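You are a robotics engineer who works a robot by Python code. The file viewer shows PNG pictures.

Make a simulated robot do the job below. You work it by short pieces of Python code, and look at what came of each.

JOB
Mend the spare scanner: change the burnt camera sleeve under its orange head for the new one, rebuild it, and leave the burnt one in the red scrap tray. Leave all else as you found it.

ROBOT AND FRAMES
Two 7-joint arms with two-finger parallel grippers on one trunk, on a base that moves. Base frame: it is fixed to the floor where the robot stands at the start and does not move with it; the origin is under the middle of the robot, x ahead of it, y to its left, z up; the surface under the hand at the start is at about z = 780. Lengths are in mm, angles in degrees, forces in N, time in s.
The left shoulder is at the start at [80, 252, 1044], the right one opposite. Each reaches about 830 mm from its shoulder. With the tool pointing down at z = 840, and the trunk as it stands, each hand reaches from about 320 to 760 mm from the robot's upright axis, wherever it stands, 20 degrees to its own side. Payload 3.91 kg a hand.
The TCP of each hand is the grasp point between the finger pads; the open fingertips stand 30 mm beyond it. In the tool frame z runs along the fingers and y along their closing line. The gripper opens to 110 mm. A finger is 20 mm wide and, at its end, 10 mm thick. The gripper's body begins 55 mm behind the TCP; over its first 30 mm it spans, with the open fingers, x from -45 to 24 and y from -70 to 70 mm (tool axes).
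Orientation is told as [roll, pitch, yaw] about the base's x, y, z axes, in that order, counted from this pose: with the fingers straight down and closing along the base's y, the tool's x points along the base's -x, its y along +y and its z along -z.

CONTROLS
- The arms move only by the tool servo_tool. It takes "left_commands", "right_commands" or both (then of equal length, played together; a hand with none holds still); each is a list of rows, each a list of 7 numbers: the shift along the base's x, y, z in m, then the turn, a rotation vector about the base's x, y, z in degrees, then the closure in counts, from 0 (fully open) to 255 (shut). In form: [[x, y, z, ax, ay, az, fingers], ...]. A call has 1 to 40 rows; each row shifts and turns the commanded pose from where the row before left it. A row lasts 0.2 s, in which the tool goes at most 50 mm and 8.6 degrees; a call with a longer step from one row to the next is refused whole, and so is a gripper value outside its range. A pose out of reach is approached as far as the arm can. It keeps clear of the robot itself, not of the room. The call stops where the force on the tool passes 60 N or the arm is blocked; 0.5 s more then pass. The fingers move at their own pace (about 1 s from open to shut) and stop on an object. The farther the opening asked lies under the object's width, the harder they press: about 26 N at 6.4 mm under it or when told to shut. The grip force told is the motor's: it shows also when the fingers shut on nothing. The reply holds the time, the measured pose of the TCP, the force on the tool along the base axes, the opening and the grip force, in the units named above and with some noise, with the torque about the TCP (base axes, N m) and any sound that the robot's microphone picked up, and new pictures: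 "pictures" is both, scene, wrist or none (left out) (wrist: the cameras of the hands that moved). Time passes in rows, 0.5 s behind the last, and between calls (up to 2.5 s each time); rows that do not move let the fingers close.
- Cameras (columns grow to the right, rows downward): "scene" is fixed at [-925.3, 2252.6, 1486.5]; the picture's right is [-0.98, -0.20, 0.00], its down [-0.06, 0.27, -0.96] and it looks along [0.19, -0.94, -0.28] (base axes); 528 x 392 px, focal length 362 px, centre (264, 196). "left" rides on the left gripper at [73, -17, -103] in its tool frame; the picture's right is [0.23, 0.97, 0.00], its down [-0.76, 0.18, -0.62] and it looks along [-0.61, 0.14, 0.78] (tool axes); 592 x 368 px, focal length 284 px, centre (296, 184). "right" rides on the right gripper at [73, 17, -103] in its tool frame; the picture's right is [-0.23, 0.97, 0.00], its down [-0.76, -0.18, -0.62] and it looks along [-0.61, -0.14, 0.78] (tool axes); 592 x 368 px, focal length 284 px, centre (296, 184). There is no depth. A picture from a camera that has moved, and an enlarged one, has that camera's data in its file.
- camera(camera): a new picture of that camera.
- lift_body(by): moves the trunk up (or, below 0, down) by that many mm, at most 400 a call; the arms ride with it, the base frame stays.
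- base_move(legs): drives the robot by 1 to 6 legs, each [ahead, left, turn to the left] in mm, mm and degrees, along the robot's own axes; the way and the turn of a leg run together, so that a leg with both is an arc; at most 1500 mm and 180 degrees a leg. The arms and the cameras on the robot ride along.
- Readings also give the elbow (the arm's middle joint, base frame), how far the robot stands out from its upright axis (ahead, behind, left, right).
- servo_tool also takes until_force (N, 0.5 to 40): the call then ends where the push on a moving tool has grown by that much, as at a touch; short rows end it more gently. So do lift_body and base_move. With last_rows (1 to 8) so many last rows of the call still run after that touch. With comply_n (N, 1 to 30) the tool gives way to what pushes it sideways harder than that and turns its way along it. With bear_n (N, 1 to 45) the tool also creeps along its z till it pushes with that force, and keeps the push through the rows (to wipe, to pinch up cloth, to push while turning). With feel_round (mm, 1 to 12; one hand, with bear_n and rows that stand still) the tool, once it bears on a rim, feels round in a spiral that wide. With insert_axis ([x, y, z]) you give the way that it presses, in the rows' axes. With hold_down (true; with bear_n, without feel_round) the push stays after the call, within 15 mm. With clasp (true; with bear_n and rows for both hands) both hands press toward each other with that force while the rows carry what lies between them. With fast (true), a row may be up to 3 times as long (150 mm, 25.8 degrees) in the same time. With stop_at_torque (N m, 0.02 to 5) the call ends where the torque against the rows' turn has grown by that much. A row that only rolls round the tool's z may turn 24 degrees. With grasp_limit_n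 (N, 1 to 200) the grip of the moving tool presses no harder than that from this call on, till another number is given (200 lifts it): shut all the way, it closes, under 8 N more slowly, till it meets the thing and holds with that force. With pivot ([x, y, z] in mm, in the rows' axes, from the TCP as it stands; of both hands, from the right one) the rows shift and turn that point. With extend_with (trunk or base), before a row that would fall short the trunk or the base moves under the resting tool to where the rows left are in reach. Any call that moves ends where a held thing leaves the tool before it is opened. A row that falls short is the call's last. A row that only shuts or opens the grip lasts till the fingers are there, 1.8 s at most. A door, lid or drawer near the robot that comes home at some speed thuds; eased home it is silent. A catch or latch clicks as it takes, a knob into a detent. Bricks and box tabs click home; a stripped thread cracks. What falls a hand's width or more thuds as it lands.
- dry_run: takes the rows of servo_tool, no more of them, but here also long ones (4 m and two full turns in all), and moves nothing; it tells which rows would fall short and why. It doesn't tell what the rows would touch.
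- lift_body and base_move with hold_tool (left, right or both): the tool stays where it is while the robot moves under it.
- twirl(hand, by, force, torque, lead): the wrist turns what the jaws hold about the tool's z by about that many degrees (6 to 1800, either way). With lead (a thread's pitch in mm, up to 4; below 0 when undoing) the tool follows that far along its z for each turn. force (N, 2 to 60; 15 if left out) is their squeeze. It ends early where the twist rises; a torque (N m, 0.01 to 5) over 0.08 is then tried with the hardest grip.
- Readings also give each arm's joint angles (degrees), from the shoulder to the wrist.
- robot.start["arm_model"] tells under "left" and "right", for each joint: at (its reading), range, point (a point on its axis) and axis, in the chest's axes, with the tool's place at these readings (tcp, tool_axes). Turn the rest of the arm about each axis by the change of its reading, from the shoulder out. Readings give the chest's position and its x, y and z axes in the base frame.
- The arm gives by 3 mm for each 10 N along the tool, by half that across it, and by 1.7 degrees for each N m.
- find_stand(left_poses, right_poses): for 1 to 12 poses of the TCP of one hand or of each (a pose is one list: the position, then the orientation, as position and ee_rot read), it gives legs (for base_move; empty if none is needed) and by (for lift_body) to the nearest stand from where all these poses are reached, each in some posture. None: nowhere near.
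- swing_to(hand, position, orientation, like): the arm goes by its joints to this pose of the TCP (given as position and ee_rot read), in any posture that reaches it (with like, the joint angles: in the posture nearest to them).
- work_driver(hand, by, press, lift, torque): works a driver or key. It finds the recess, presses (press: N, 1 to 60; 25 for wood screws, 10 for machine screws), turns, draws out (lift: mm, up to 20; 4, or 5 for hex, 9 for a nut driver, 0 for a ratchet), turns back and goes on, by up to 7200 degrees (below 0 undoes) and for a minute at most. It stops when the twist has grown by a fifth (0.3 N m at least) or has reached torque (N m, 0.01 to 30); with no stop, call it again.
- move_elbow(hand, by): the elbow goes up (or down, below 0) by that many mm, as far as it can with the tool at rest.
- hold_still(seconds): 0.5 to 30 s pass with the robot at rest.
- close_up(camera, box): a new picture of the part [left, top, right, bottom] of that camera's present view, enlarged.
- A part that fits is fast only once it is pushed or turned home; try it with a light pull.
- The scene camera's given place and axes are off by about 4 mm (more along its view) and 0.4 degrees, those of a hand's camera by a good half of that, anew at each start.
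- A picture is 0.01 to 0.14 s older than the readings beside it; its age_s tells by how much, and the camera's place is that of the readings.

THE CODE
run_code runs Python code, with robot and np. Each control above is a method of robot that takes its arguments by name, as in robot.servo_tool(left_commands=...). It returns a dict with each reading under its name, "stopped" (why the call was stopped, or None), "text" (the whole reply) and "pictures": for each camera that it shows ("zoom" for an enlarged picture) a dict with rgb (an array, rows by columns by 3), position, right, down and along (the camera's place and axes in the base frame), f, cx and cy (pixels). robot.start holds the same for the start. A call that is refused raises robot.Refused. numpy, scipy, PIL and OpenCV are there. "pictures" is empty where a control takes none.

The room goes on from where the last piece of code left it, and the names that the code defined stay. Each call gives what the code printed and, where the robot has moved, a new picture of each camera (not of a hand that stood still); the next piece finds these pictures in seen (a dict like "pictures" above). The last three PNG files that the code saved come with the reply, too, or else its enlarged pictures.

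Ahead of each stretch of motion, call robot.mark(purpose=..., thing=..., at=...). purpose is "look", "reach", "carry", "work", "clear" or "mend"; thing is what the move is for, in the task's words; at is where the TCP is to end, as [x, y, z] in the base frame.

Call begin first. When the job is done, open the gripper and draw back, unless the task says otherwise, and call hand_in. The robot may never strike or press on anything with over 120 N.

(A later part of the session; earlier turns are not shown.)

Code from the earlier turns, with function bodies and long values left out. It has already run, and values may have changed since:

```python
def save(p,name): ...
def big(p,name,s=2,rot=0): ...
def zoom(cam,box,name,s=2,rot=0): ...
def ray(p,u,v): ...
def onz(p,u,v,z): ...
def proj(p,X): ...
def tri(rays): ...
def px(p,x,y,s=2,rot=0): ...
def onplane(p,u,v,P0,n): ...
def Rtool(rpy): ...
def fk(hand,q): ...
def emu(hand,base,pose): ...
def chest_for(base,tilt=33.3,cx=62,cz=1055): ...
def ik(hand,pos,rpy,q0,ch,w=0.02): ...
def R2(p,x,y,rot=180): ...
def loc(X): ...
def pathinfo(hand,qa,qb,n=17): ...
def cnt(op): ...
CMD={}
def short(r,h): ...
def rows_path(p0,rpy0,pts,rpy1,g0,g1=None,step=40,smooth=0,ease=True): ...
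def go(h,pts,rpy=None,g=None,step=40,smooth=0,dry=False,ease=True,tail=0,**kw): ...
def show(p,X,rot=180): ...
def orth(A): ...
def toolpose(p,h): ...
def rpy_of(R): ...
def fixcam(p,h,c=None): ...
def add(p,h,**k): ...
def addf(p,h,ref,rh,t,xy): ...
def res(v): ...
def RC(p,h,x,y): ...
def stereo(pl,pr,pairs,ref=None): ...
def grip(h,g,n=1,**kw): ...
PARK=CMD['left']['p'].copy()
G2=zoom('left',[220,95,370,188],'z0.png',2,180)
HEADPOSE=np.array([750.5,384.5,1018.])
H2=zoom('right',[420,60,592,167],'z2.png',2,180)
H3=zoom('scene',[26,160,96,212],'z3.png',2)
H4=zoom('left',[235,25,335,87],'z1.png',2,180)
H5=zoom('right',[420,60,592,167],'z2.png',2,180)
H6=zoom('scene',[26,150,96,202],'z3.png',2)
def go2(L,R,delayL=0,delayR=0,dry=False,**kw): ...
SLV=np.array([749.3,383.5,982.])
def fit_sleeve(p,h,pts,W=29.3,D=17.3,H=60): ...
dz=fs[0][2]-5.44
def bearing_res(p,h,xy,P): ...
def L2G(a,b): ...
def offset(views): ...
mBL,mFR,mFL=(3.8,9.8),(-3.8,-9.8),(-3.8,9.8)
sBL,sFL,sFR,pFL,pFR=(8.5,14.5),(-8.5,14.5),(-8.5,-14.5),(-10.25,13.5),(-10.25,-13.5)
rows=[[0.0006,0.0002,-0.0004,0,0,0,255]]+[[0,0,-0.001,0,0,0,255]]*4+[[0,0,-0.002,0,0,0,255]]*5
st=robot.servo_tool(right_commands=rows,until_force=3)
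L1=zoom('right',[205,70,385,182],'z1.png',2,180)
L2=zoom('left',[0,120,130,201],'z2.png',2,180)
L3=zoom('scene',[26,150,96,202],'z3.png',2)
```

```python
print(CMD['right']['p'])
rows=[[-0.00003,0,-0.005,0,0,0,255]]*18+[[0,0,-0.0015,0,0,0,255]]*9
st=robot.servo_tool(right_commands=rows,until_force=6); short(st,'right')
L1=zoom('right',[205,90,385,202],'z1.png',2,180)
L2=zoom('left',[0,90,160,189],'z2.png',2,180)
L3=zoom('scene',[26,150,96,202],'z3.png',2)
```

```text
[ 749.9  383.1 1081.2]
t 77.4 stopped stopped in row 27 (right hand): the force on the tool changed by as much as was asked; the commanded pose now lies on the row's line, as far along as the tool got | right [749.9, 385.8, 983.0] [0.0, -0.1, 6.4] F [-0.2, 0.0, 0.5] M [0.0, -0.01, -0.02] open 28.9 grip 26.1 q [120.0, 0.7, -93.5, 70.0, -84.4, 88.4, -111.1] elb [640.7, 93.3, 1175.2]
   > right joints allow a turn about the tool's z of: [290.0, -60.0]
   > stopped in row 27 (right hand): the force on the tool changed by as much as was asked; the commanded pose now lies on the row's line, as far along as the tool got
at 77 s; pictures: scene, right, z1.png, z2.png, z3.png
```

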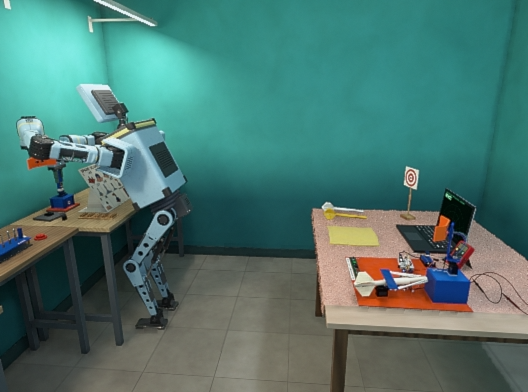

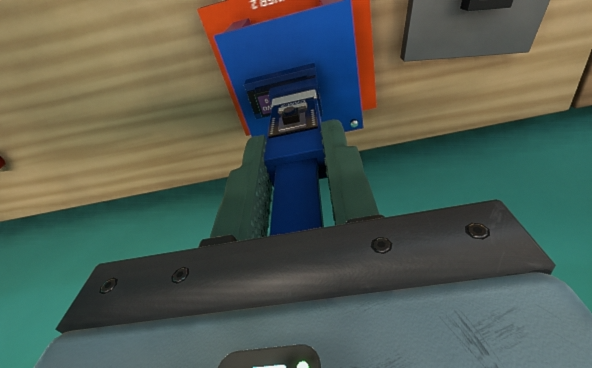

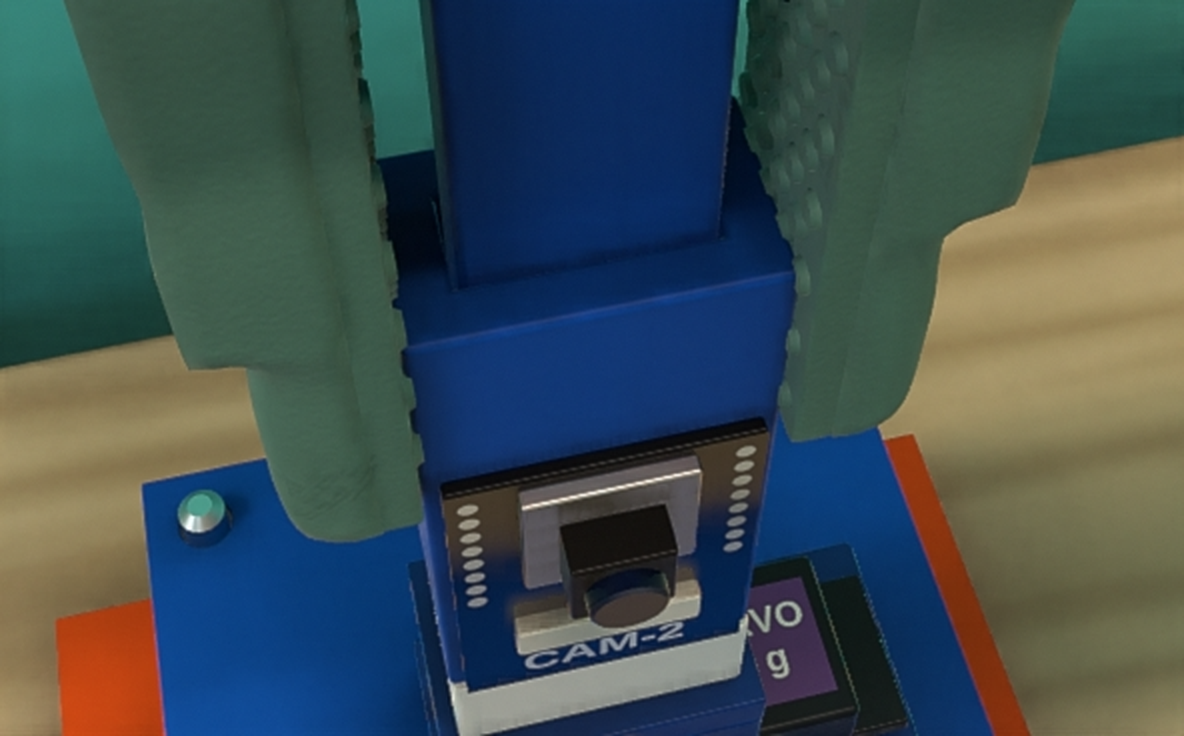

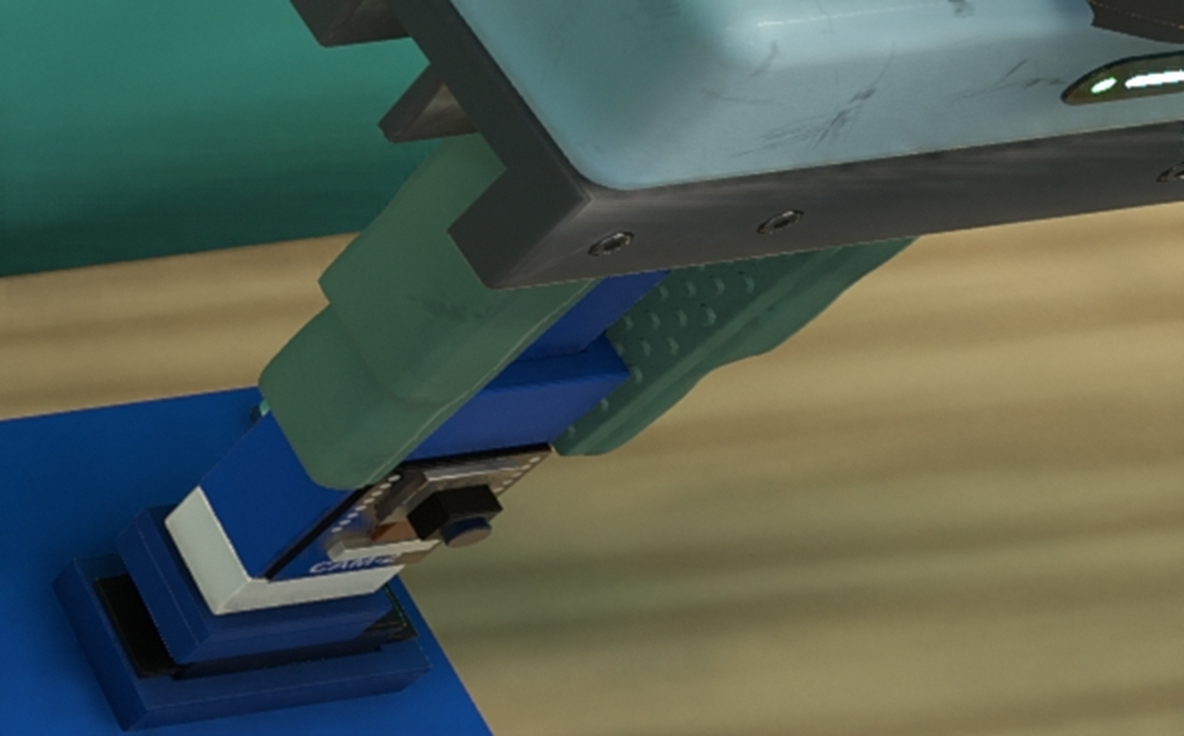

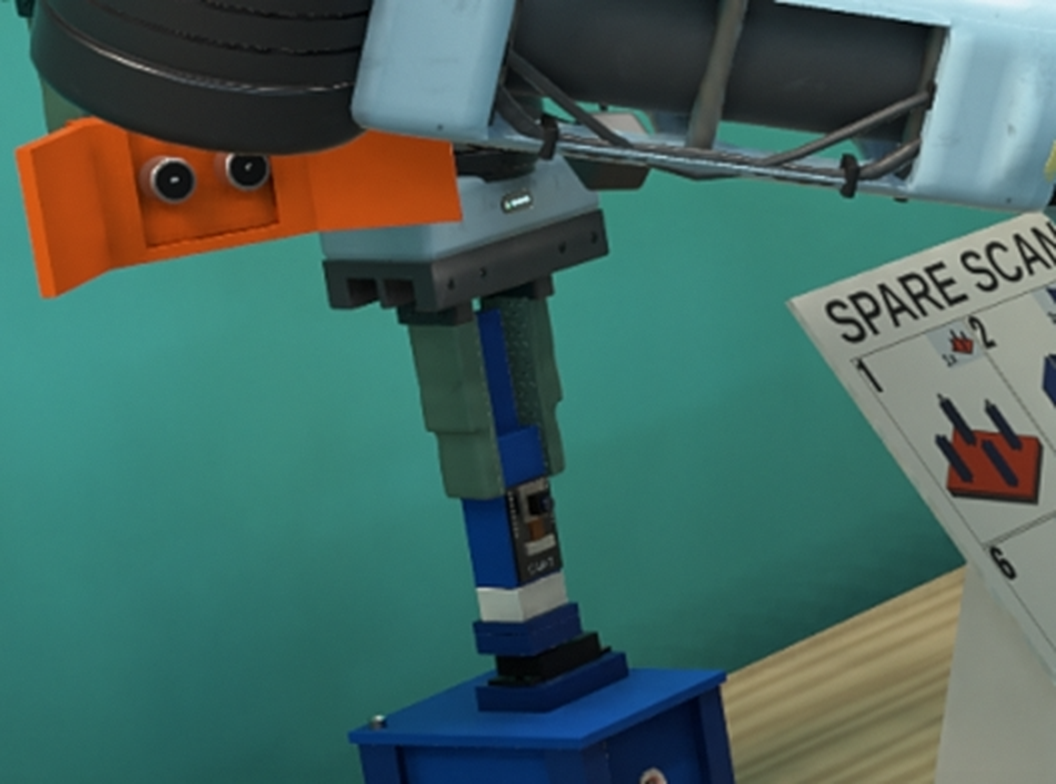

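```python
CMD['right']['p']=np.array([749.4,383.1,983.])
robot.mark(purpose='clear',thing='new camera sleeve',at=[670,165,1175])
grip('right',cnt(50))
Ra=dict(pts=[[749.4,383.1,1110],[670,165,1175]],rpy=[0,0,15],smooth=35,step=33)
La=dict(pts=[HEADPOSE+[0,0,105],HEADPOSE+[0,0,72]],rpy=[0,0,6.5],smooth=30,step=30)
t=go2(La,Ra,delayL=7,dry=True); print(t)
if 'every row' in t:
    robot.mark(purpose='carry',thing='orange head',at=list(HEADPOSE))
    go2(La,Ra,delayL=7)
    st=go('left',HEADPOSE+[0,0,58],step=3,ease=False,tail=1)
    Q1=zoom('left',[235,25,335,87],'z1.png',2,180)
    Q2=zoom('right',[430,90,592,190],'z2.png',2,180)
    Q3=zoom('scene',[26,150,96,202],'z3.png',2)
```

```text
t 77.9 stopped None | right [749.9, 385.8, 982.9] [0.0, -0.1, 6.4] F [0.0, -1.4, -0.9] M [-0.01, 0.01, -0.01] open 49.7 grip 0.1 q [120.0, 0.7, -93.5, 70.1, -84.4, 88.4, -111.1] elb [641.9, 98.1, 1179.3]
   > left_mean force: [-0.32, 0.24, -0.31]
   > right_mean force: [0.26, -0.12, 0.37]
   > right joints allow a turn about the tool's z of: [290.0, -60.0]
every row is in reach
t 81.9 stopped None | left [752.3, 381.0, 1088.4] [0.1, -0.2, 6.8] F [-0.9, -0.1, -1.0] M [0.0, -0.05, -0.04] open 29.5 grip 26.1 q [130.8, 15.3, -90.7, 79.8, 104.0, -96.0, 65.6] elb [567.5, 627.4, 1240.7]
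   > left joints allow a turn about the tool's z of: [230.0, -110.0]
   > right joints allow a turn about the tool's z of: [300.0, -60.0]
t 81.9 stopped None | right [671.3, 163.5, 1172.1] [0.1, 0.0, 15.3] F [-0.4, -0.2, 0.2] M [0.0, 0.03, 0.03] open 49.7 grip 0.0 q [142.4, 38.3, -86.7, 106.3, -63.4, 102.6, -117.3] elb [581.0, -118.5, 1280.8]
   > left joints allow a turn about the tool's z of: [230.0, -110.0]
   > right joints allow a turn about the tool's z of: [300.0, -60.0]
t 83.2 stopped None | left [750.3, 382.4, 1074.3] [0.1, -0.2, 6.8] F [-0.1, 0.3, -0.6] M [0.01, -0.04, 0.0] open 29.5 grip 26.4 q [129.4, 15.8, -91.2, 81.2, 102.9, -94.8, 66.2] elb [571.5, 630.3, 1228.6]
   > left joints allow a turn about the tool's z of: [240.0, -110.0]
at 83 s; pictures: scene, right, left, z1.png, z2.png, z3.png
```

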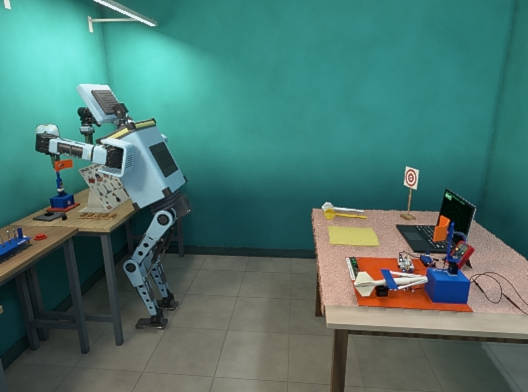

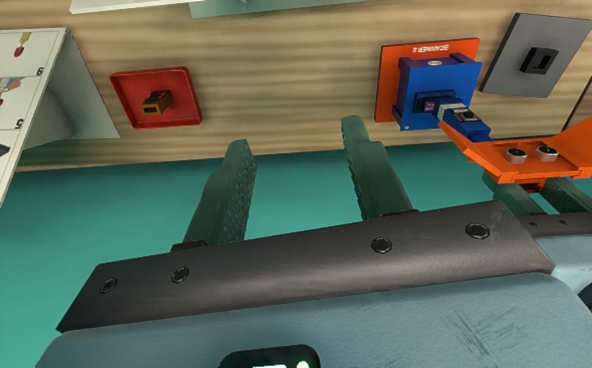

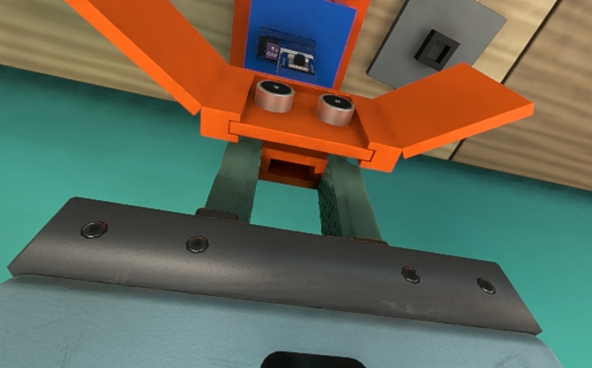

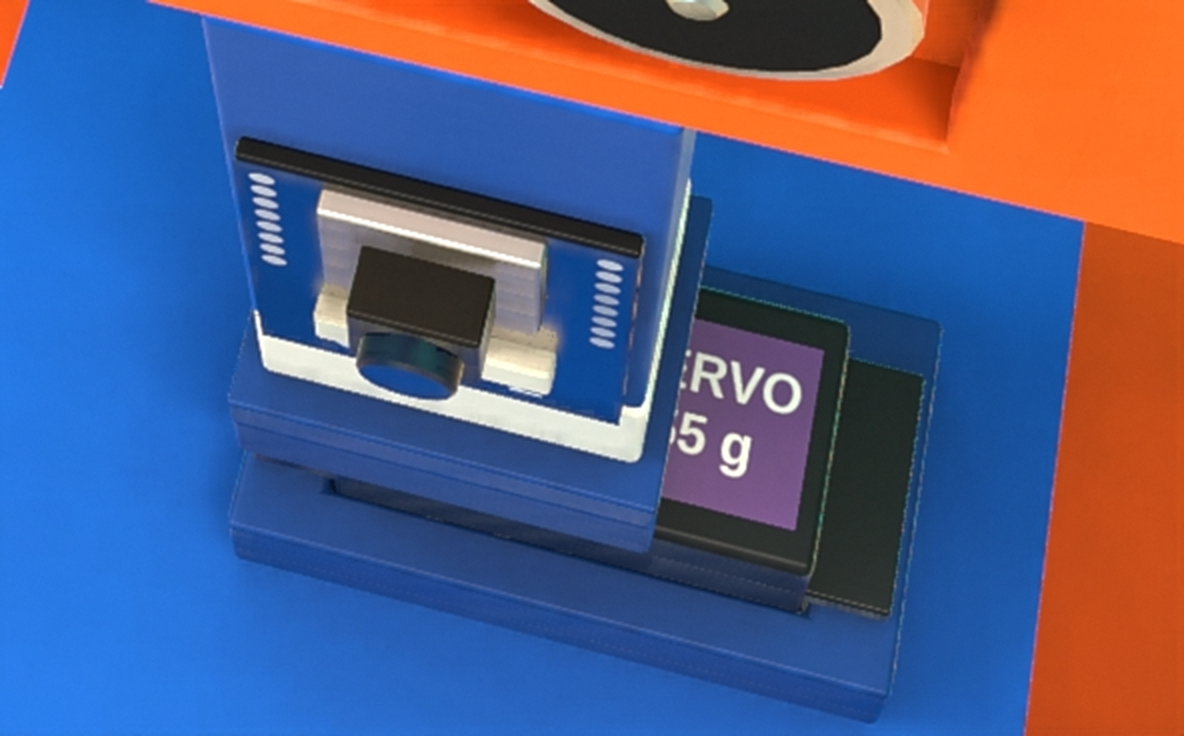

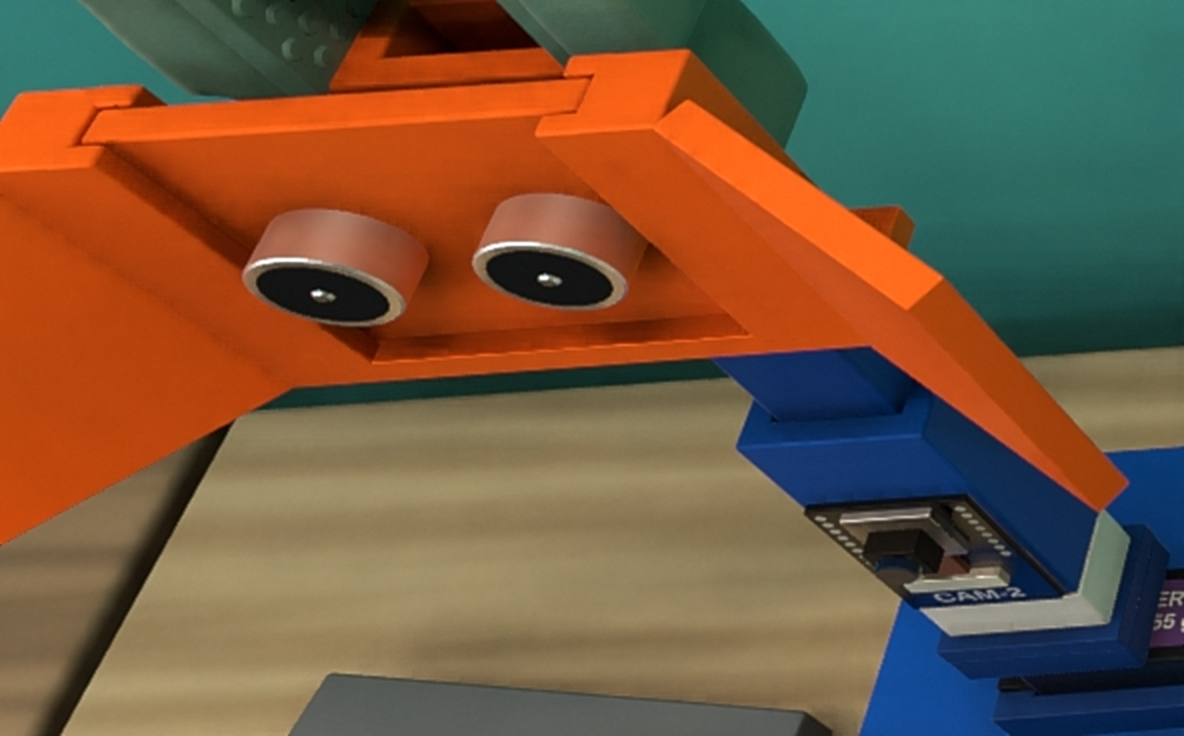

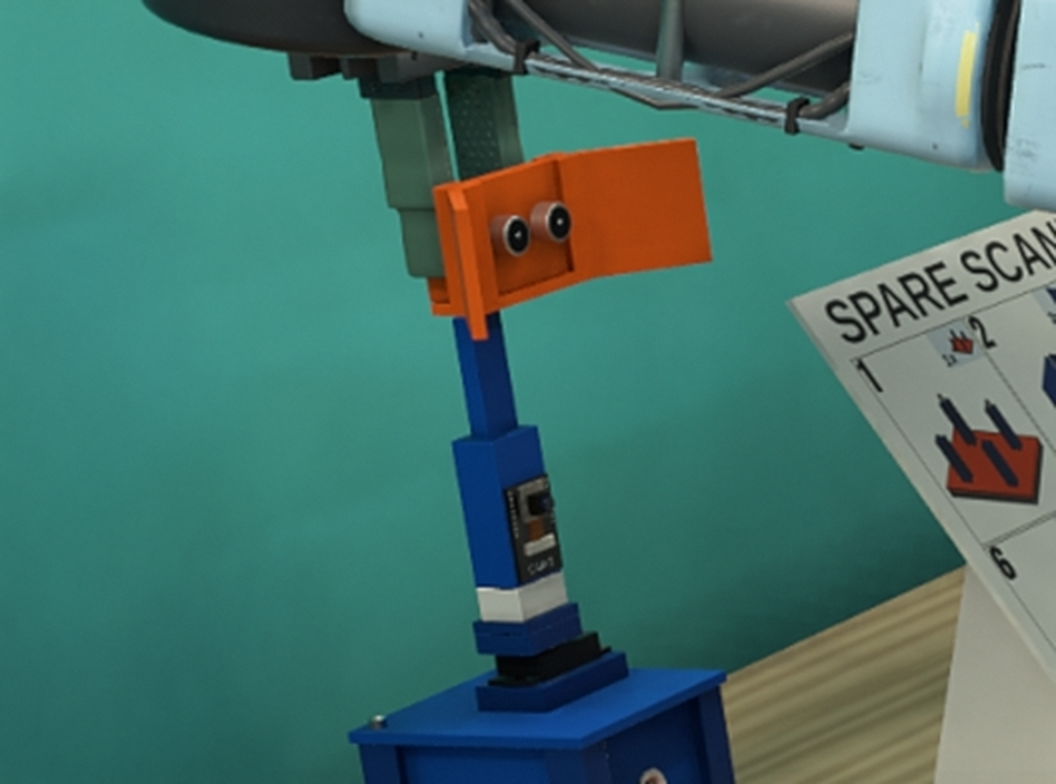

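```python
Q4=zoom('left',[205,95,385,207],'z1.png',2,180)
eL,eR=(-32.55,13.5),(-32.55,-13.5)
fFL,fFR=(-11,17),(-11,-17)
print(toolpose(H4,'left')[0],rpy_of(toolpose(H4,'left')[1]),toolpose(Q1,'left')[0],rpy_of(toolpose(Q1,'left')[1]))
print('departure')
offset([(H4,'left',[(fFL,(251,394)),(fFR,(674,497))],[(eR,(694,3))],1),
        (H5,'right',[(mFL,(680,332)),((3.8,-9.8),(851,318))],[(eL,(349,314)),(eR,(556,272))],1),
        (H6,'scene',[(mBL,(453,320)),(mFR,(500,314))],[(eL,(518,231)),(eR,(561,218))],0.5)])
print('now')
offset([(Q1,'left',[(fFL,(229,402)),(fFR,(657,507))],[(eR,(698,3))],1),
        (Q2,'right',[(mFL,(712,358)),((3.8,-9.8),(917,384))],[(eL,(323,295)),(eR,(549,280))],1),
        (Q3,'scene',[(mBL,(453,320)),(mFR,(500,314))],[(eL,(517,235)),(eR,(559,222))],0.5)])
print('on mast, lifted 9')
offset([(H2,'right',[(mFL,(680,332)),((3.8,-9.8),(851,318))],[(eL,(557,448)),(eR,(737,411))],1),
        (H3,'scene',[(mBL,(453,169)),(mFR,(500,163))],[(eL,(534,204)),(eR,(574,190))],0.5)])
print('hole now',bearing_res(Q2,'right',(378,58),L2G(-4.5,10.5)),bearing_res(Q2,'right',(329,88),L2G(-9,15)))
```

```text
[ 749.49  384.03 1075.87] [ 0.16 -0.1   6.6 ] [ 751.07  383.17 1073.47] [ 0.13 -0.1   6.68]
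departure
left [-0.27 -0.05] [1.16]
right [0.5  0.15] [0.03 0.23]
scene [0.88 0.15] [0.93 1.33]
part - mast [-0.82 -1.26] res [ 0.45 -0.41 -0.42]
now
left [-0.4  -0.06] [2.46]
right [-0.47 -1.75] [1.   1.09]
scene [0.88 0.15] [0.36 0.41]
part - mast [ 1.4  -2.16] res [ 0.24 -0.23 -0.26]
on mast, lifted 9
right [0.53 0.18] [0.24 0.31]
scene [0.89 0.16] [-0.31 -0.84]
part - mast [0.68 0.89] res [0. 0.]
hole now (np.float64(0.43959351034472366), array([-0.83,  0.55])) (np.float64(0.7498851134957241), array([-0.85,  0.53]))
at 83 s; pictures: z1.png
```

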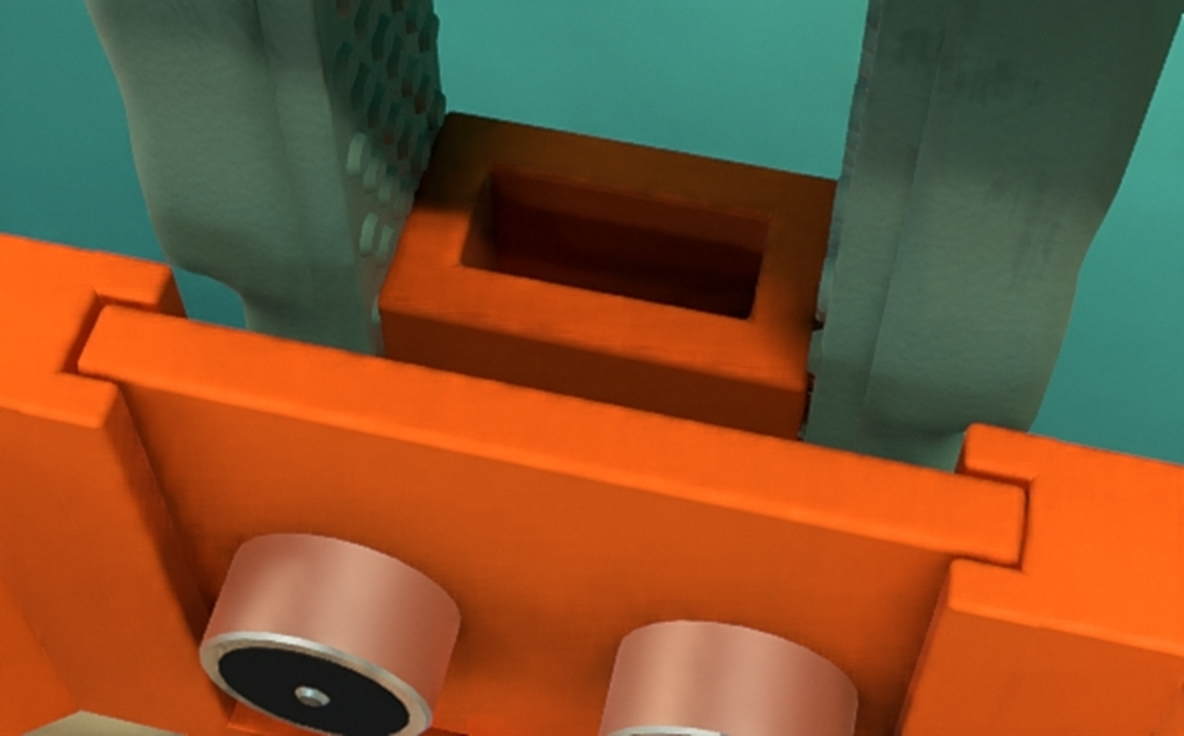

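```python
xh=offset([(Q1,'left',[(fFL,(229,402)),(fFR,(657,507))],[((-4.5,10.5),tuple(show(Q1,onz(Q4,*px(Q4,457,265,2,180),1070)))),((-4.5,-10.5),tuple(show(Q1,onz(Q4,*px(Q4,750,320,2,180),1070))))],1),
        (Q2,'right',[(mFL,(712,358)),((3.8,-9.8),(917,384))],[((-4.5,10.5),(378,58)),((-9,15),(329,88))],1),
        (Q3,'scene',[(mBL,(453,320)),(mFR,(500,314))],[((9,15),(432,314))],0.5)])
st=go('left',CMD['left']['p']+[-0.7*xh[0],-0.7*xh[1],0],step=0.6,ease=False)
Q1=zoom('left',[235,25,335,87],'z1.png',2,180)
Q2=zoom('right',[430,90,592,190],'z2.png',2,180)
Q3=zoom('scene',[26,150,96,202],'z3.png',2)
```

```text
left [-0.4  -0.06] [2.16 1.85]
right [-0.47 -1.75] [0.44 0.75]
scene [0.88 0.15] [1.17]
part - mast [ 0.72 -2.09] res [ 0.1  -0.09 -0.1 ]
t 84.0 stopped None | left [750.6, 383.9, 1074.0] [0.1, -0.2, 6.8] F [0.2, 0.1, -0.3] M [0.01, 0.0, -0.02] open 29.5 grip 25.9 q [129.4, 16.2, -91.1, 81.4, 102.9, -94.8, 66.1] elb [570.2, 632.6, 1232.0]
   > left joints allow a turn about the tool's z of: [240.0, -110.0]
at 84 s; pictures: scene, z1.png, z2.png, z3.png
```

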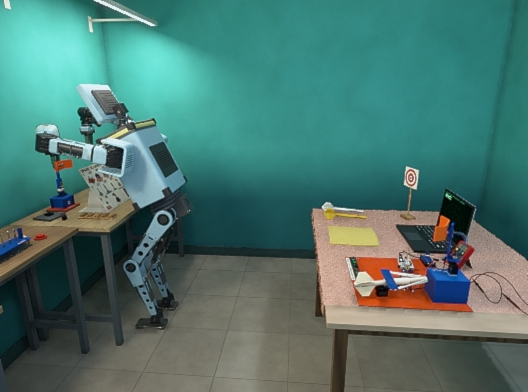

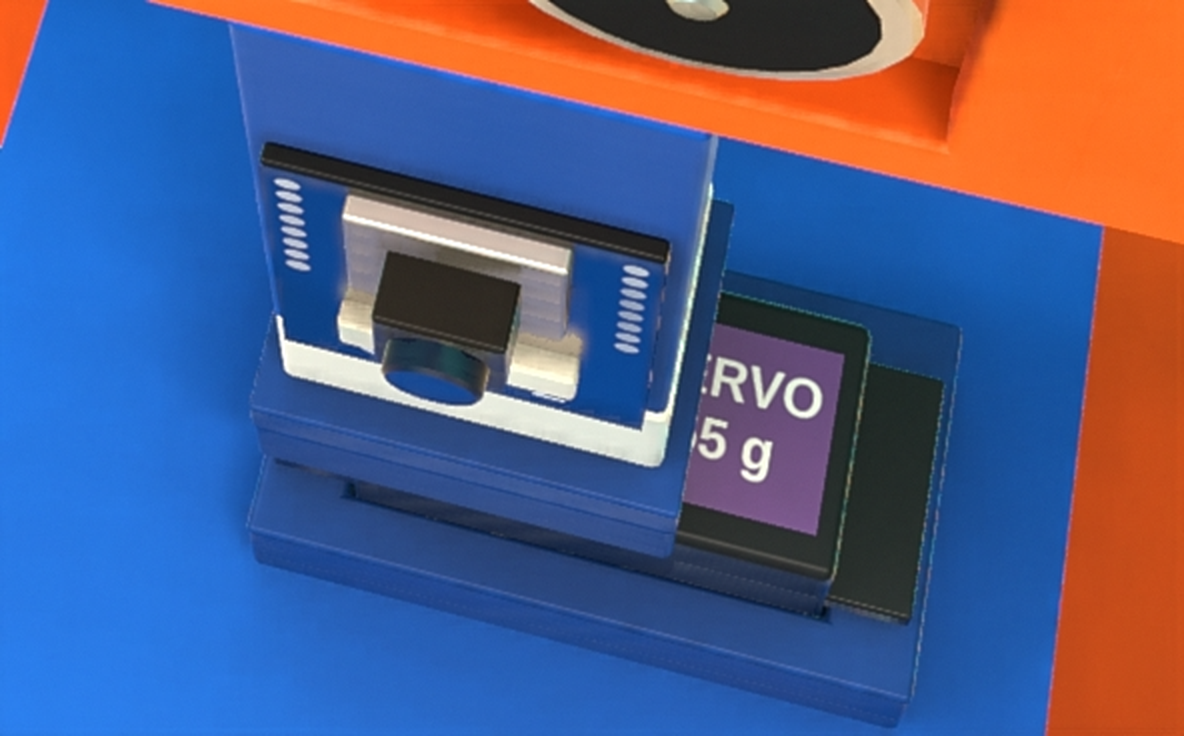

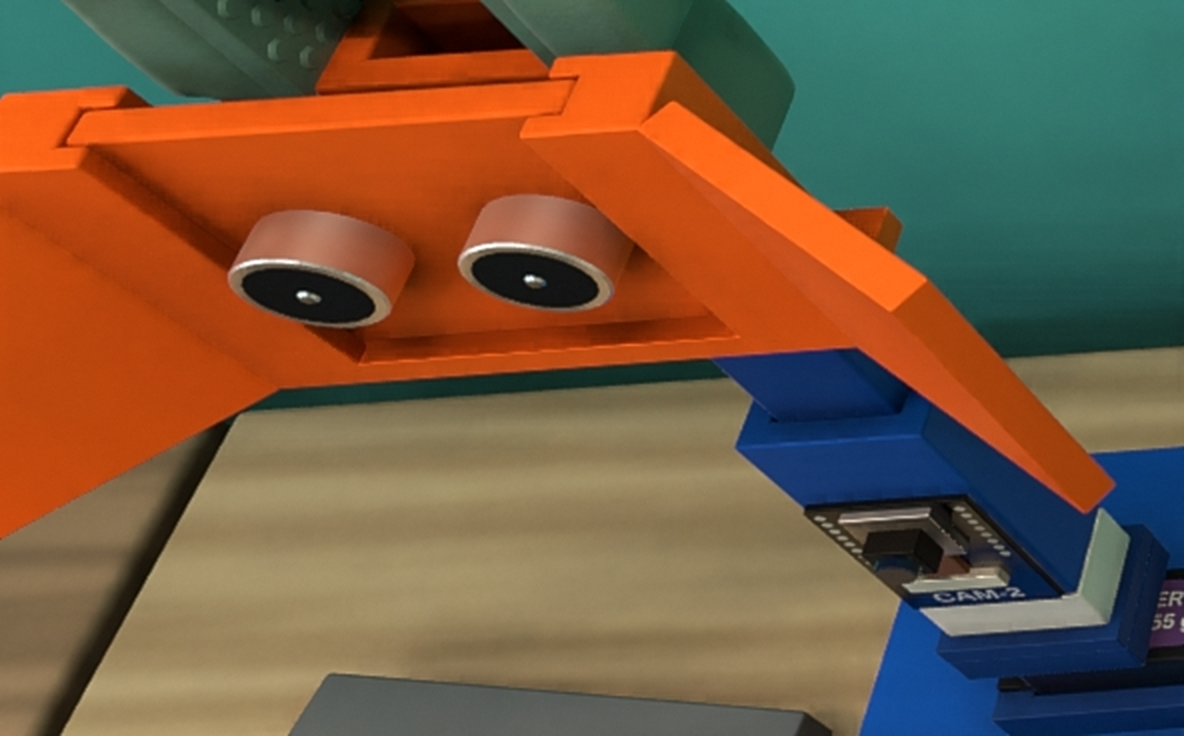

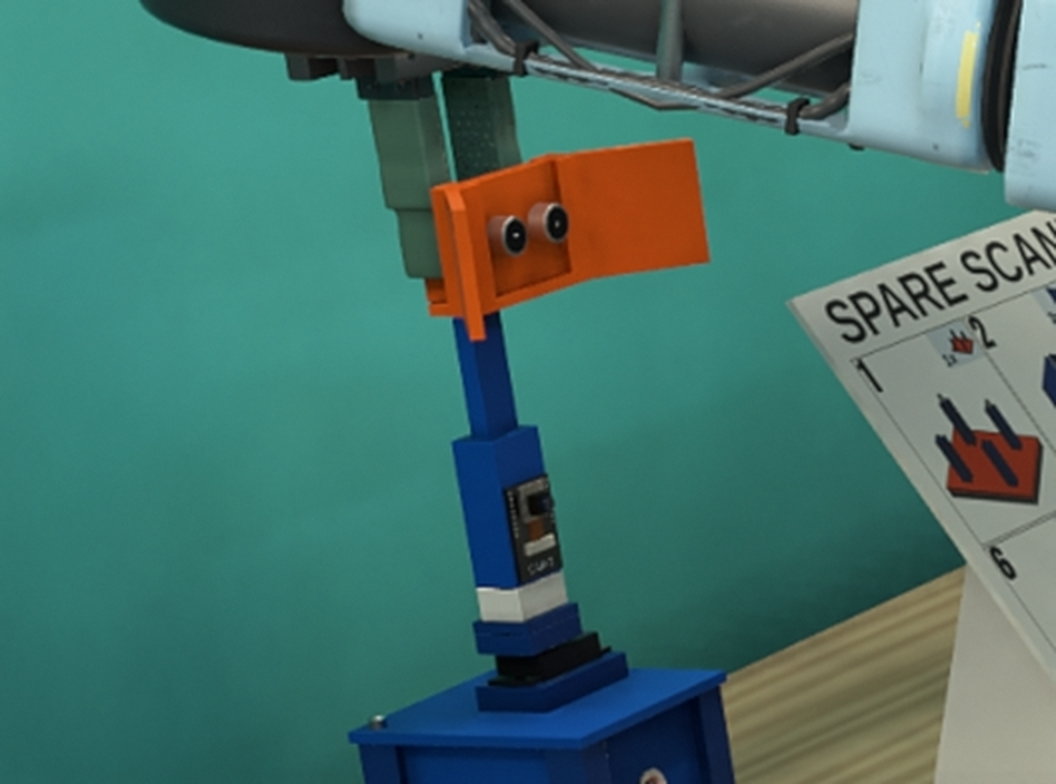

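```python
robot.mark(purpose='carry',thing='orange head',at=list(HEADPOSE))
rows=[[-0.0002,0.0003,-0.0006,0,0,0,255]]+[[0,0,-0.001,0,0,0,255]]*7+[[0,0,-0.002,0,0,0,255]]*4
st=robot.servo_tool(left_commands=rows,until_force=3); short(st,'left')
if not st['stopped']:
    CMD['left']['p']=CMD['left']['p']+np.sum(np.array(rows)[:,:3],0)*1000; print(CMD['left']['p'])
    rows=[[0,0,-0.0045,0,0,0,255]]*8+[[0,0,-0.0015,0,0,0,255]]*9
    st=robot.servo_tool(left_commands=rows,until_force=6); short(st,'left')
Q1=zoom('left',[205,95,385,207],'z1.png',2,180)
Q2=zoom('right',[430,90,592,190],'z2.png',2,180)
Q3=zoom('scene',[26,160,96,212],'z3.png',2)
```

```text
t 86.7 stopped None | left [752.1, 385.2, 1059.8] [0.1, -0.1, 6.6] F [-0.8, -0.2, 0.8] M [-0.03, -0.05, -0.01] open 29.5 grip 25.7 q [128.0, 16.7, -91.6, 82.6, 101.7, -93.6, 66.5] elb [570.7, 633.1, 1225.3]
   > left joints allow a turn about the tool's z of: [240.0, -110.0]
[ 749.8   386.27 1060.4 ]
t 90.3 stopped stopped in row 15 (left hand): the force on the tool changed by as much as was asked; the commanded pose now lies on the row's line, as far along as the tool got | left [751.2, 384.8, 1017.5] [0.1, -0.1, 6.7] F [1.2, 1.1, 0.8] M [-0.02, 0.01, 0.02] open 29.5 grip 26.3 q [124.9, 17.0, -94.4, 84.3, 99.2, -89.5, 67.3] elb [575.0, 634.6, 1204.6]
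   > left joints allow a turn about the tool's z of: [240.0, -130.0]
   > stopped in row 15 (left hand): the force on the tool changed by as much as was asked; the commanded pose now lies on the row's line, as far along as the tool got
at 90 s; pictures: scene, left, z1.png, z2.png, z3.png
```

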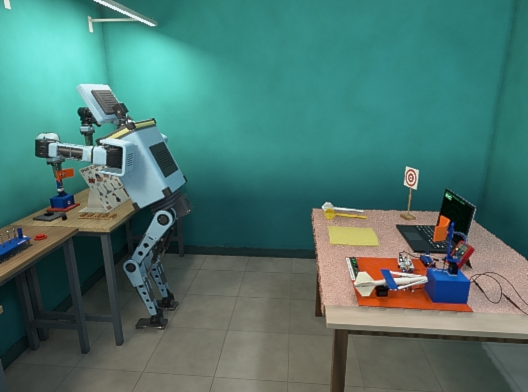

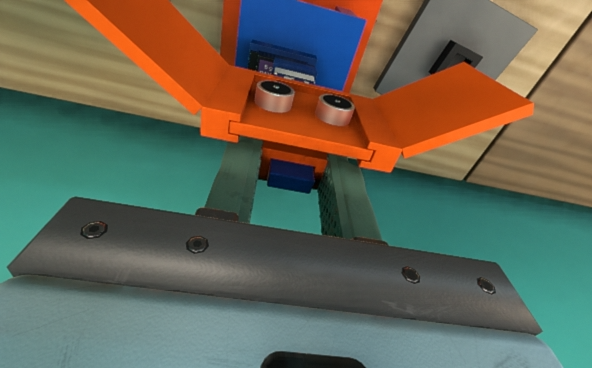

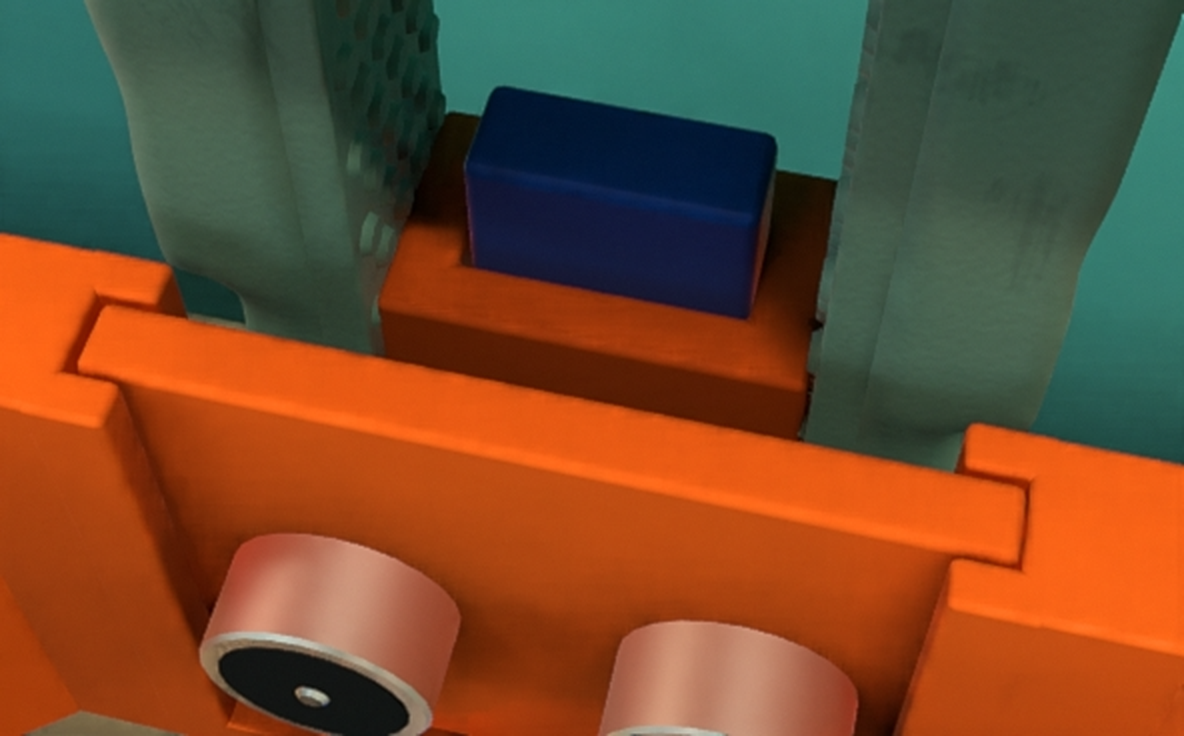

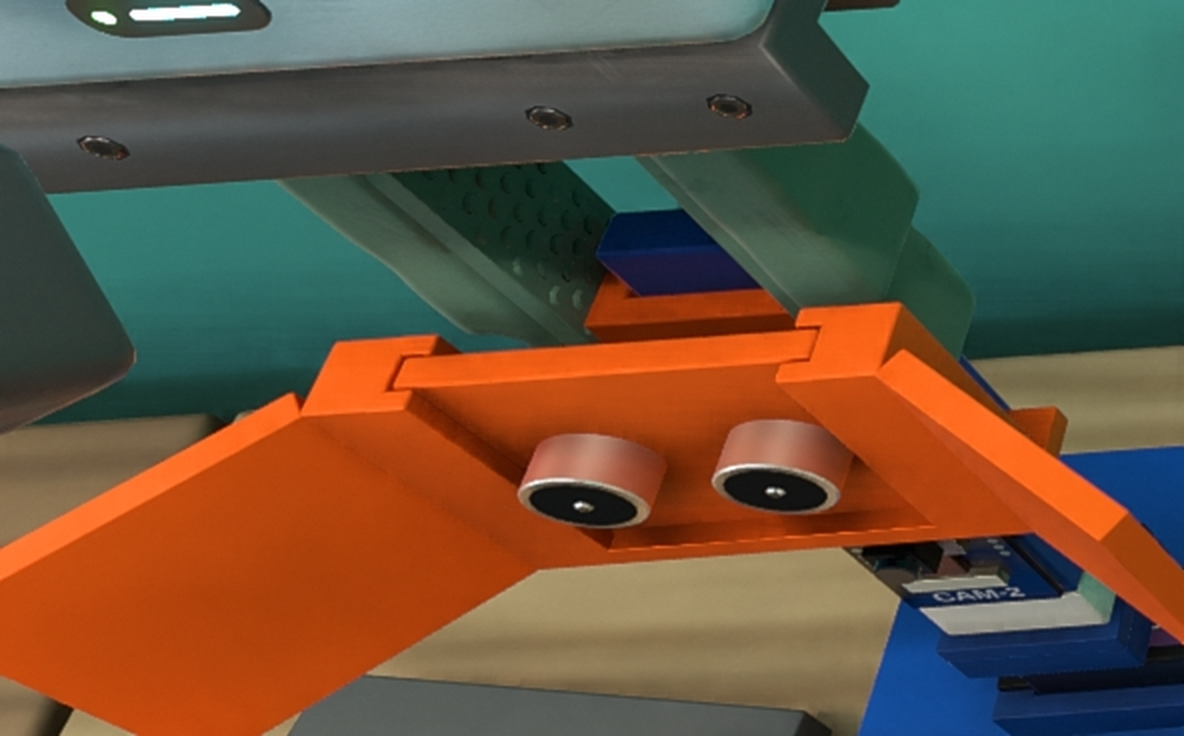

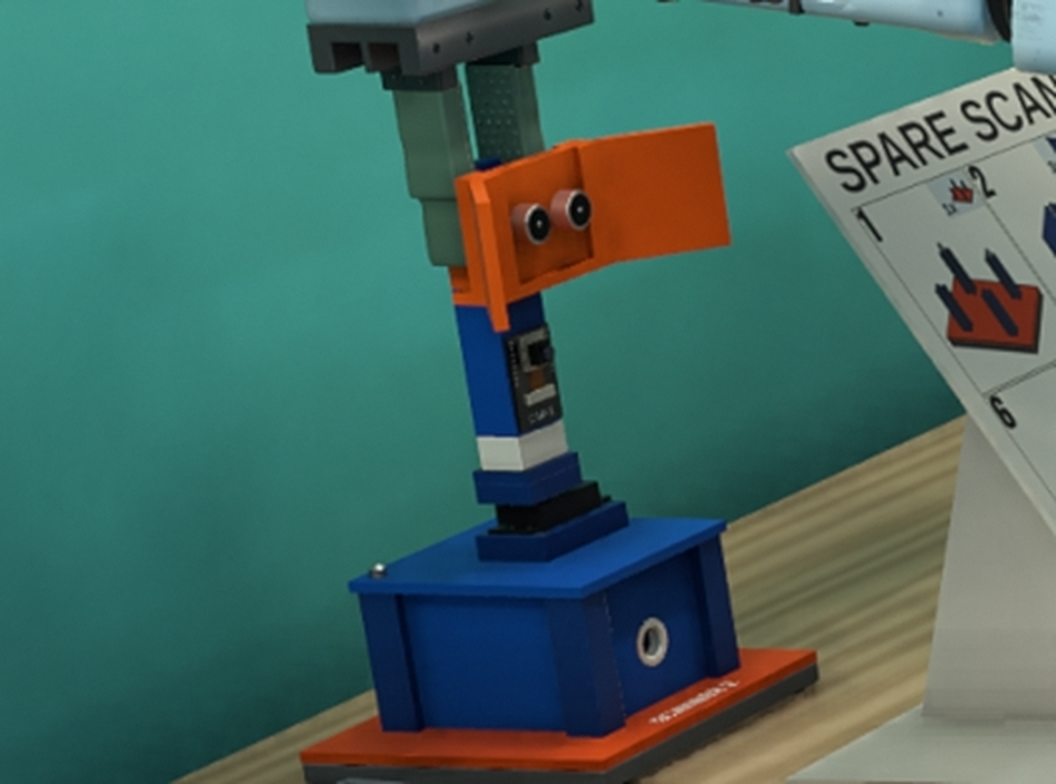

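```python
CMD['left']['p']=np.array([749.8,386.27,1018.])
robot.mark(purpose='clear',thing='orange head',at=[750,386,1095])
grip('left',cnt(50))
robot.mark(purpose='reach',thing='black cap of the spare scanner',at=list(PARK))
go('left',[[749.8,386.27,1105],[690,540,1090],[595,565,960],[595,565,850]],smooth=40,step=34)
st=go('left',PARK+[0,0,0.5],step=10)
U1=zoom('left',[220,95,370,188],'z1.png',2,180)
big(G2,'z2.png',2,180)
U2=zoom('right',[460,120,560,182],'z3.png',2,180)
```

```text
t 90.8 stopped None | left [751.1, 384.8, 1017.4] [0.1, -0.1, 6.7] F [0.4, -1.0, 0.6] M [-0.01, -0.01, 0.03] open 50.2 grip 0.1 q [124.9, 17.0, -94.4, 84.3, 99.2, -89.5, 67.3] elb [575.0, 634.6, 1204.6]
   > left_mean force: [-0.07, 0.02, 0.31]
   > right_mean force: [0.02, 0.14, -0.15]
   > left joints allow a turn about the tool's z of: [240.0, -130.0]
t 94.6 stopped None | left [596.4, 561.5, 850.2] [0.2, 0.2, 6.7] F [0.3, -0.5, 0.0] M [0.05, -0.02, -0.04] open 50.2 grip 0.1 q [108.7, 55.7, -104.0, 123.6, 75.9, -76.3, 70.5] elb [441.6, 814.6, 1120.3]
   > left joints allow a turn about the tool's z of: [240.0, -100.0]
t 96.0 stopped None | left [595.7, 564.5, 814.5] [0.3, 0.2, 6.7] F [-0.6, 0.0, 0.1] M [0.01, 0.02, -0.02] open 50.2 grip 0.1 q [106.1, 54.5, -107.1, 121.0, 72.1, -72.3, 70.6] elb [444.7, 809.2, 1110.6]
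   > left joints allow a turn about the tool's z of: [250.0, -100.0]
at 96 s; pictures: scene, left, z1.png, z2.png, z3.png
```

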